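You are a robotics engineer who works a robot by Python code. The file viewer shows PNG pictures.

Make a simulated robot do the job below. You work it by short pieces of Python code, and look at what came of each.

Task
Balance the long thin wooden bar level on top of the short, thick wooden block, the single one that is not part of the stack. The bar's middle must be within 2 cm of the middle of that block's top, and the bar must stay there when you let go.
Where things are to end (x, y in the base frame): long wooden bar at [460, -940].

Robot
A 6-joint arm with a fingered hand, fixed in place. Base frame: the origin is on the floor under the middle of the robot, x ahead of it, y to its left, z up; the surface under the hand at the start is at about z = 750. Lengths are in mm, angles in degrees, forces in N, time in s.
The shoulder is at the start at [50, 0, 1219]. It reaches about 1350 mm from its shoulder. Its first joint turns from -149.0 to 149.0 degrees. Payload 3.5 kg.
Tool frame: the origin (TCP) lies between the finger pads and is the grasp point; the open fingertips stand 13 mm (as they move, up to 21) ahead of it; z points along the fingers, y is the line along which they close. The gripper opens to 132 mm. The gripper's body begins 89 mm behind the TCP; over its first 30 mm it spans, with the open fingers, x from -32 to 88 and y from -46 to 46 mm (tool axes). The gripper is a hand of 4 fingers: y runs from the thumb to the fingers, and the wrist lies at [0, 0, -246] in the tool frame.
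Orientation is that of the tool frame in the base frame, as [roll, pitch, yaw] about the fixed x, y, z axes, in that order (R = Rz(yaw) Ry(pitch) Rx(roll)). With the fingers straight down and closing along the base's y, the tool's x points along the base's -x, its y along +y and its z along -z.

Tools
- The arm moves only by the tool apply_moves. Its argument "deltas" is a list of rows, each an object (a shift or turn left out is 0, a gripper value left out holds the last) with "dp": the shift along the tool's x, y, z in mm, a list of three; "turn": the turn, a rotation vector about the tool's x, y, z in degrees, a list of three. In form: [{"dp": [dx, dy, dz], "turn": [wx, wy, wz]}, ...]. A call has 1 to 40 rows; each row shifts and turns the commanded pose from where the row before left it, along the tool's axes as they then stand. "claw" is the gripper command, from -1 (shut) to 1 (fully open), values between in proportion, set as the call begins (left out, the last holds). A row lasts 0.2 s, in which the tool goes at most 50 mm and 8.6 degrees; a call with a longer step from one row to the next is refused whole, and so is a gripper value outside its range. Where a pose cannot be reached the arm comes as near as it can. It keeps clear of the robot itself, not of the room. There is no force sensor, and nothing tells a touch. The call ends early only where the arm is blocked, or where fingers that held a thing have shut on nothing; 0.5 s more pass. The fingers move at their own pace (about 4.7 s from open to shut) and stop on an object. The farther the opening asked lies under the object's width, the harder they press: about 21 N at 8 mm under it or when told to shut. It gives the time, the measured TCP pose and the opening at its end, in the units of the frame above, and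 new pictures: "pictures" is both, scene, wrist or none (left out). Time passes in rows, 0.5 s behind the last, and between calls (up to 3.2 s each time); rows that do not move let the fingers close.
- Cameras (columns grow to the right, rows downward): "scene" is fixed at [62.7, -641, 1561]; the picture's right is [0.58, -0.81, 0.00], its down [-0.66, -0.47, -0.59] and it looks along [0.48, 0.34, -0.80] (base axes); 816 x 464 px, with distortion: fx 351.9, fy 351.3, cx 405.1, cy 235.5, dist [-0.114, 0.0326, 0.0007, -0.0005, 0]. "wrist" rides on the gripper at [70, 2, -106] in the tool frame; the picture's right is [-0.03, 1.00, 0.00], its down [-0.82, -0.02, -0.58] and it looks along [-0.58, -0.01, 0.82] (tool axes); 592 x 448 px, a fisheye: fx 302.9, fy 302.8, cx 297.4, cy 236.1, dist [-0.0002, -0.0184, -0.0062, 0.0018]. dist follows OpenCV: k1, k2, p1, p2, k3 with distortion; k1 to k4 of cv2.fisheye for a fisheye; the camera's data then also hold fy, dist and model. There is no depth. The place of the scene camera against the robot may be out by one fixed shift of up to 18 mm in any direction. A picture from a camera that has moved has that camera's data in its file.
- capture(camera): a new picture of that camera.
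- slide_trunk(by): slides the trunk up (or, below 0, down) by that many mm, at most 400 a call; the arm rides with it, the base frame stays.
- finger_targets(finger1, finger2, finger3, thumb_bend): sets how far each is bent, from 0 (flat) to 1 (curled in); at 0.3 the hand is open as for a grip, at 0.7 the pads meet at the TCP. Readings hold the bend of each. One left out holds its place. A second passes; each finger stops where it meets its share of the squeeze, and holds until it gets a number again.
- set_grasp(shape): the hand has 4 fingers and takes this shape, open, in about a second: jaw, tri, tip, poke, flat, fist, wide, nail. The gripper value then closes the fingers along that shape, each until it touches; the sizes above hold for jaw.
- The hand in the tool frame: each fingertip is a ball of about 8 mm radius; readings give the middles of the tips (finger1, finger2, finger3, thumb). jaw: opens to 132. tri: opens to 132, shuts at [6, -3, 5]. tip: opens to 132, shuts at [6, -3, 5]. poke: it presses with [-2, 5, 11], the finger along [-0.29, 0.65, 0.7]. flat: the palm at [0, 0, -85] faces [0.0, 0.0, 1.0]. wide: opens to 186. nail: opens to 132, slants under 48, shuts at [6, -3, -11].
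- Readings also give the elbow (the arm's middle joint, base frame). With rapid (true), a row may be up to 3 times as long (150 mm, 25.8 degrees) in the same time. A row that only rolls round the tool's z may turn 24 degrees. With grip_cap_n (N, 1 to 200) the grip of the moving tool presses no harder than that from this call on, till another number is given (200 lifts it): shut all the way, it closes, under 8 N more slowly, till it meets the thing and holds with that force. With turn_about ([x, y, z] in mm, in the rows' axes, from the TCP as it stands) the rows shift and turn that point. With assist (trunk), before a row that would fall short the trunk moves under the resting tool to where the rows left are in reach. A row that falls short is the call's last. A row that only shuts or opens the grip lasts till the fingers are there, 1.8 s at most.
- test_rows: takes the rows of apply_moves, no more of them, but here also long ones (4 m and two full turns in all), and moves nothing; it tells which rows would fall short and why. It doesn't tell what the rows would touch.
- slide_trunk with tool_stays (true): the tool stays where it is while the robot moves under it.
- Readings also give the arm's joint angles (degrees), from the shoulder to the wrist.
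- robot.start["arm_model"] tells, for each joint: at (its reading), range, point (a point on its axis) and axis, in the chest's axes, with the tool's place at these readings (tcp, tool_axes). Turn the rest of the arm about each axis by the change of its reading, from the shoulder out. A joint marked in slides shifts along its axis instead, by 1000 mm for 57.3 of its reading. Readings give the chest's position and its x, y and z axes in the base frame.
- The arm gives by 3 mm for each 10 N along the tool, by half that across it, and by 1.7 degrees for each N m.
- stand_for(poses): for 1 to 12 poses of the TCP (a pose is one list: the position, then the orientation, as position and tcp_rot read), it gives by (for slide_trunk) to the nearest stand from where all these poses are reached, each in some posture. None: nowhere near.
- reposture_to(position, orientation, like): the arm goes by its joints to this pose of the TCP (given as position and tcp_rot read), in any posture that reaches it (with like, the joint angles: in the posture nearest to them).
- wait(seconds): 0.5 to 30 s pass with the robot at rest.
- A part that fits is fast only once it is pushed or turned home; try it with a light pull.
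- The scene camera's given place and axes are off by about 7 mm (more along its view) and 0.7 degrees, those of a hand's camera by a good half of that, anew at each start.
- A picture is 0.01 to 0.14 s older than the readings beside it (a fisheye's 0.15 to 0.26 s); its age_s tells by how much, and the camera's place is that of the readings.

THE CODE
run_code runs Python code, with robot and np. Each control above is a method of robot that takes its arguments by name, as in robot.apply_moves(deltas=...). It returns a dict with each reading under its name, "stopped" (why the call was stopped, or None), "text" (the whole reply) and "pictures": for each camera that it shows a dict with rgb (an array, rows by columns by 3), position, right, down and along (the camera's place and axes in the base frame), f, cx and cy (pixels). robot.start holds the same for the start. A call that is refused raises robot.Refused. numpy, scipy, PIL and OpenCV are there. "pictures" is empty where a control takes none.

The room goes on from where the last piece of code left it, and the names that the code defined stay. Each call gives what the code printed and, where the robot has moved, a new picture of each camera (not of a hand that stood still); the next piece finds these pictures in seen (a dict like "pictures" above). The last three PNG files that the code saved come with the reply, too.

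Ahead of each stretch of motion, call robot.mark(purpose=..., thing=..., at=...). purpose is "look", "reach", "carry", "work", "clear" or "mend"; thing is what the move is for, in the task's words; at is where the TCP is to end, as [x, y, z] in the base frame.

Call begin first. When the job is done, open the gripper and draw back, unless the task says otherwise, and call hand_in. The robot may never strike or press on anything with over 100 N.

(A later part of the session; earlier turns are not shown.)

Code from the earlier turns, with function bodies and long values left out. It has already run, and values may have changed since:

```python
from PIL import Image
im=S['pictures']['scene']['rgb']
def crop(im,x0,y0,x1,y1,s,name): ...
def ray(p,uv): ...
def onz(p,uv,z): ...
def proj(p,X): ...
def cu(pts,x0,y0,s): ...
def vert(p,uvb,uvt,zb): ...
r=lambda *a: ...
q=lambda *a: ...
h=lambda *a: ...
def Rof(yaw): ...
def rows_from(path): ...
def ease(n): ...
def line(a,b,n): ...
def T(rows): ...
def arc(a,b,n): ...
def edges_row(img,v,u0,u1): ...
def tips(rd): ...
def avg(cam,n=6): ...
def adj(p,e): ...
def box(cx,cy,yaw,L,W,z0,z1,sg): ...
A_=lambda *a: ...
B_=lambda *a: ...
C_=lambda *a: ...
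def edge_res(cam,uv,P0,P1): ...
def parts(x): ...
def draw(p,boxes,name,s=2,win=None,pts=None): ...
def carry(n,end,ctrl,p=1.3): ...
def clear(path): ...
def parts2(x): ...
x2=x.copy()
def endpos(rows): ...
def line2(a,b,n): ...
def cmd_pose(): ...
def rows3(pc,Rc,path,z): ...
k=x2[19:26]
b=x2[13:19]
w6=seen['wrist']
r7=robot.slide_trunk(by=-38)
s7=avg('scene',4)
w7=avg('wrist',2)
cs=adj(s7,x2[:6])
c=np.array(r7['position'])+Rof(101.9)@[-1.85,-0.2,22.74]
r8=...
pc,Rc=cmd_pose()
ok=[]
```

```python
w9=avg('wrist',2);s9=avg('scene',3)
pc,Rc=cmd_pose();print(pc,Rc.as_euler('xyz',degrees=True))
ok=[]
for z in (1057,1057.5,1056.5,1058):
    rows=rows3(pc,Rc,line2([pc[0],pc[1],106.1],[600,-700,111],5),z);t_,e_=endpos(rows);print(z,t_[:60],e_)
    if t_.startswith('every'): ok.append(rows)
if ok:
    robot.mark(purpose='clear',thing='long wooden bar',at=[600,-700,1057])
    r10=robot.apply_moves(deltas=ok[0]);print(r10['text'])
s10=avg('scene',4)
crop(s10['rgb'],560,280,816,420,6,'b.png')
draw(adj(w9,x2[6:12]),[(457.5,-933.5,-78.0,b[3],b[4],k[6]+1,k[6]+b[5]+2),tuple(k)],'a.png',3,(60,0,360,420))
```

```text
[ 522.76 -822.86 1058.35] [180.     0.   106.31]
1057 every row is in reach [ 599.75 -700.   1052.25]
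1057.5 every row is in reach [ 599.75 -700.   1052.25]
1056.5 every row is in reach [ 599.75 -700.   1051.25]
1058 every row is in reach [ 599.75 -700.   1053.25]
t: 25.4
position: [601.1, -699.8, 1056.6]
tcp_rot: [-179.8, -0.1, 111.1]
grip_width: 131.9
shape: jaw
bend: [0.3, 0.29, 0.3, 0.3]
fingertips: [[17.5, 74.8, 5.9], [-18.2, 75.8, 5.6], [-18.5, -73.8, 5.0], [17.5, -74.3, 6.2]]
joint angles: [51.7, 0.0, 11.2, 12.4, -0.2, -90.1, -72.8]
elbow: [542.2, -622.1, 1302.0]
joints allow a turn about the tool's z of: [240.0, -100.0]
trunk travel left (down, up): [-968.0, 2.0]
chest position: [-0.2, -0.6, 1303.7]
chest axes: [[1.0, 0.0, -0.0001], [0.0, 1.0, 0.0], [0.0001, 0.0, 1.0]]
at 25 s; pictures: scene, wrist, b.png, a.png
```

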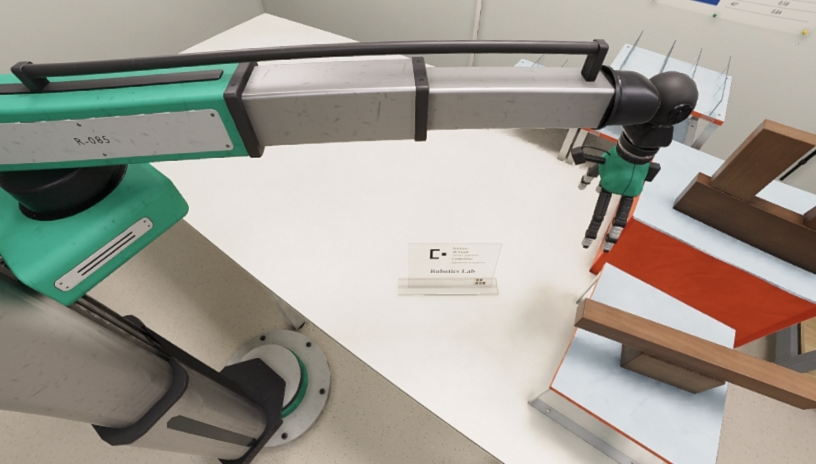

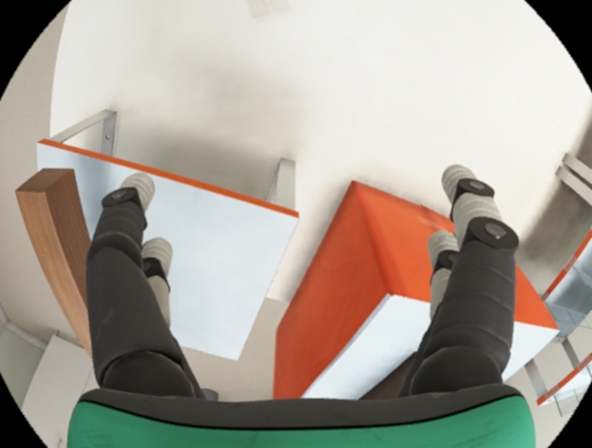

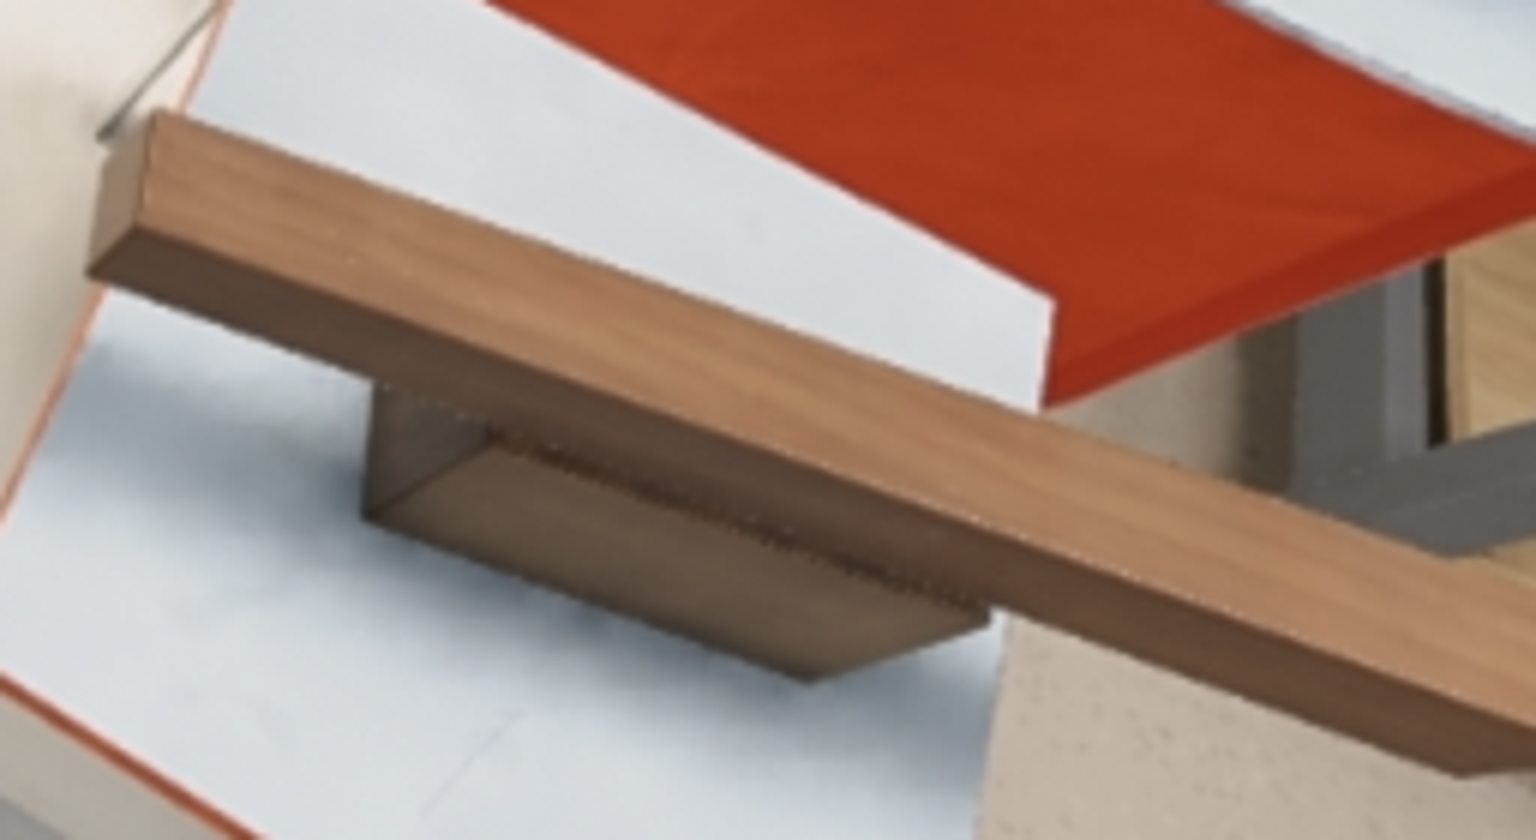

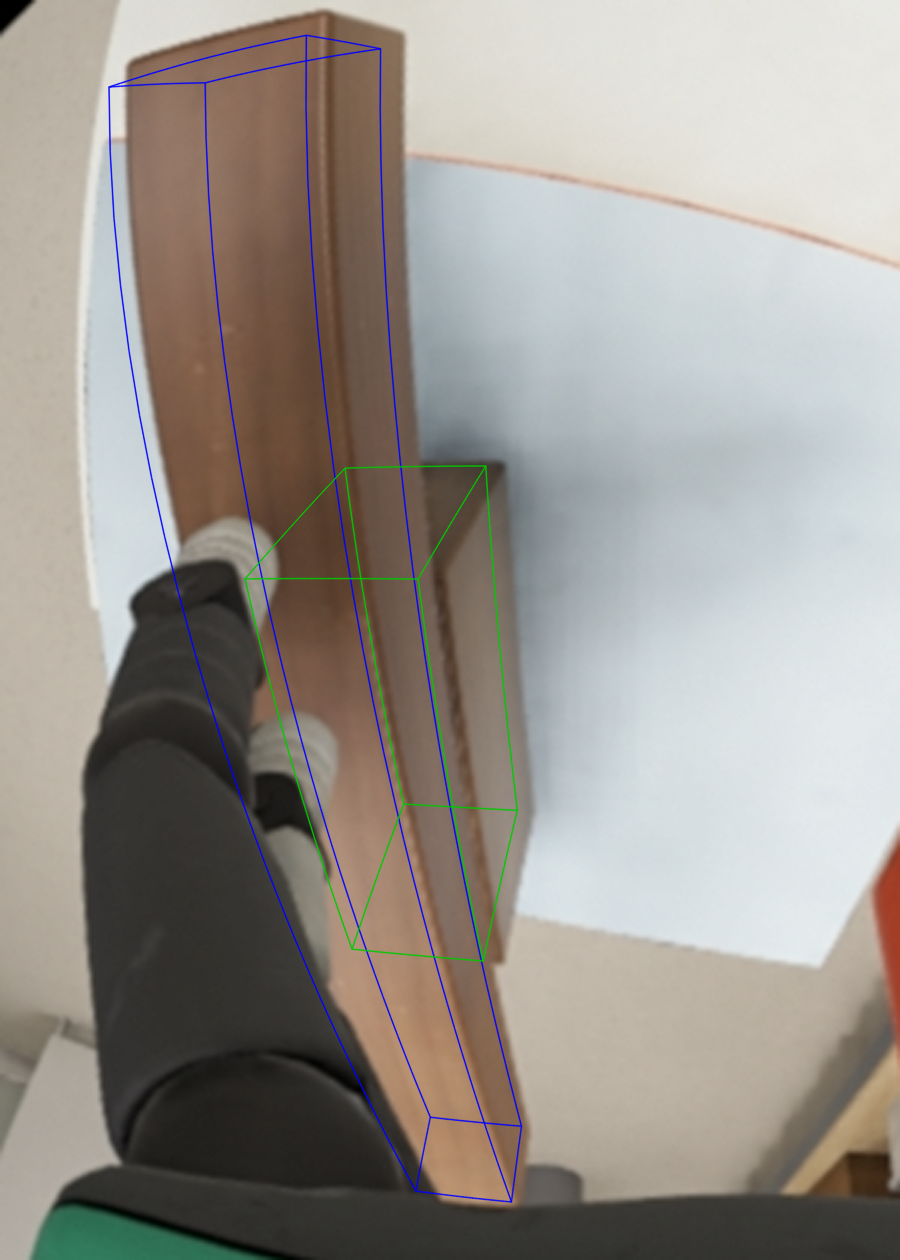

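```python
cs=adj(s10,x2[:6])
P=onz(cs,cu([[86,274],[1463,778],[490,444],[991,624]],560,280,6),k[6])
u=(P[1]-P[0])/np.linalg.norm(P[1]-P[0]);v=np.array([-u[1],u[0],0])
cb=(P[0]+P[1])/2+v*b[4]/2;ck=(P[2]+P[3])/2+v*k[4]/2
print('len',np.linalg.norm(P[1]-P[0]),'bar',cb,'block',ck,'off',np.linalg.norm(cb-ck))
Image.fromarray(np.clip(np.abs(s10['rgb'].astype(int)-im)*3,0,255).astype(np.uint8)).save('d.png')
```

```text
len 367.8181012303395 bar [ 458.7  -933.14  984.91] block [ 455.73 -936.63  984.91] off 4.589757355844459
at 25 s; pictures: d.png
```

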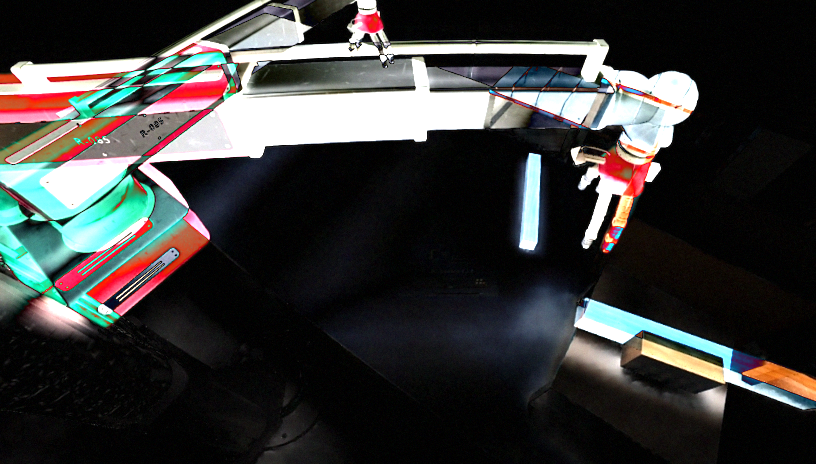

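Request:
hand_in()

```text
Handed in.
```

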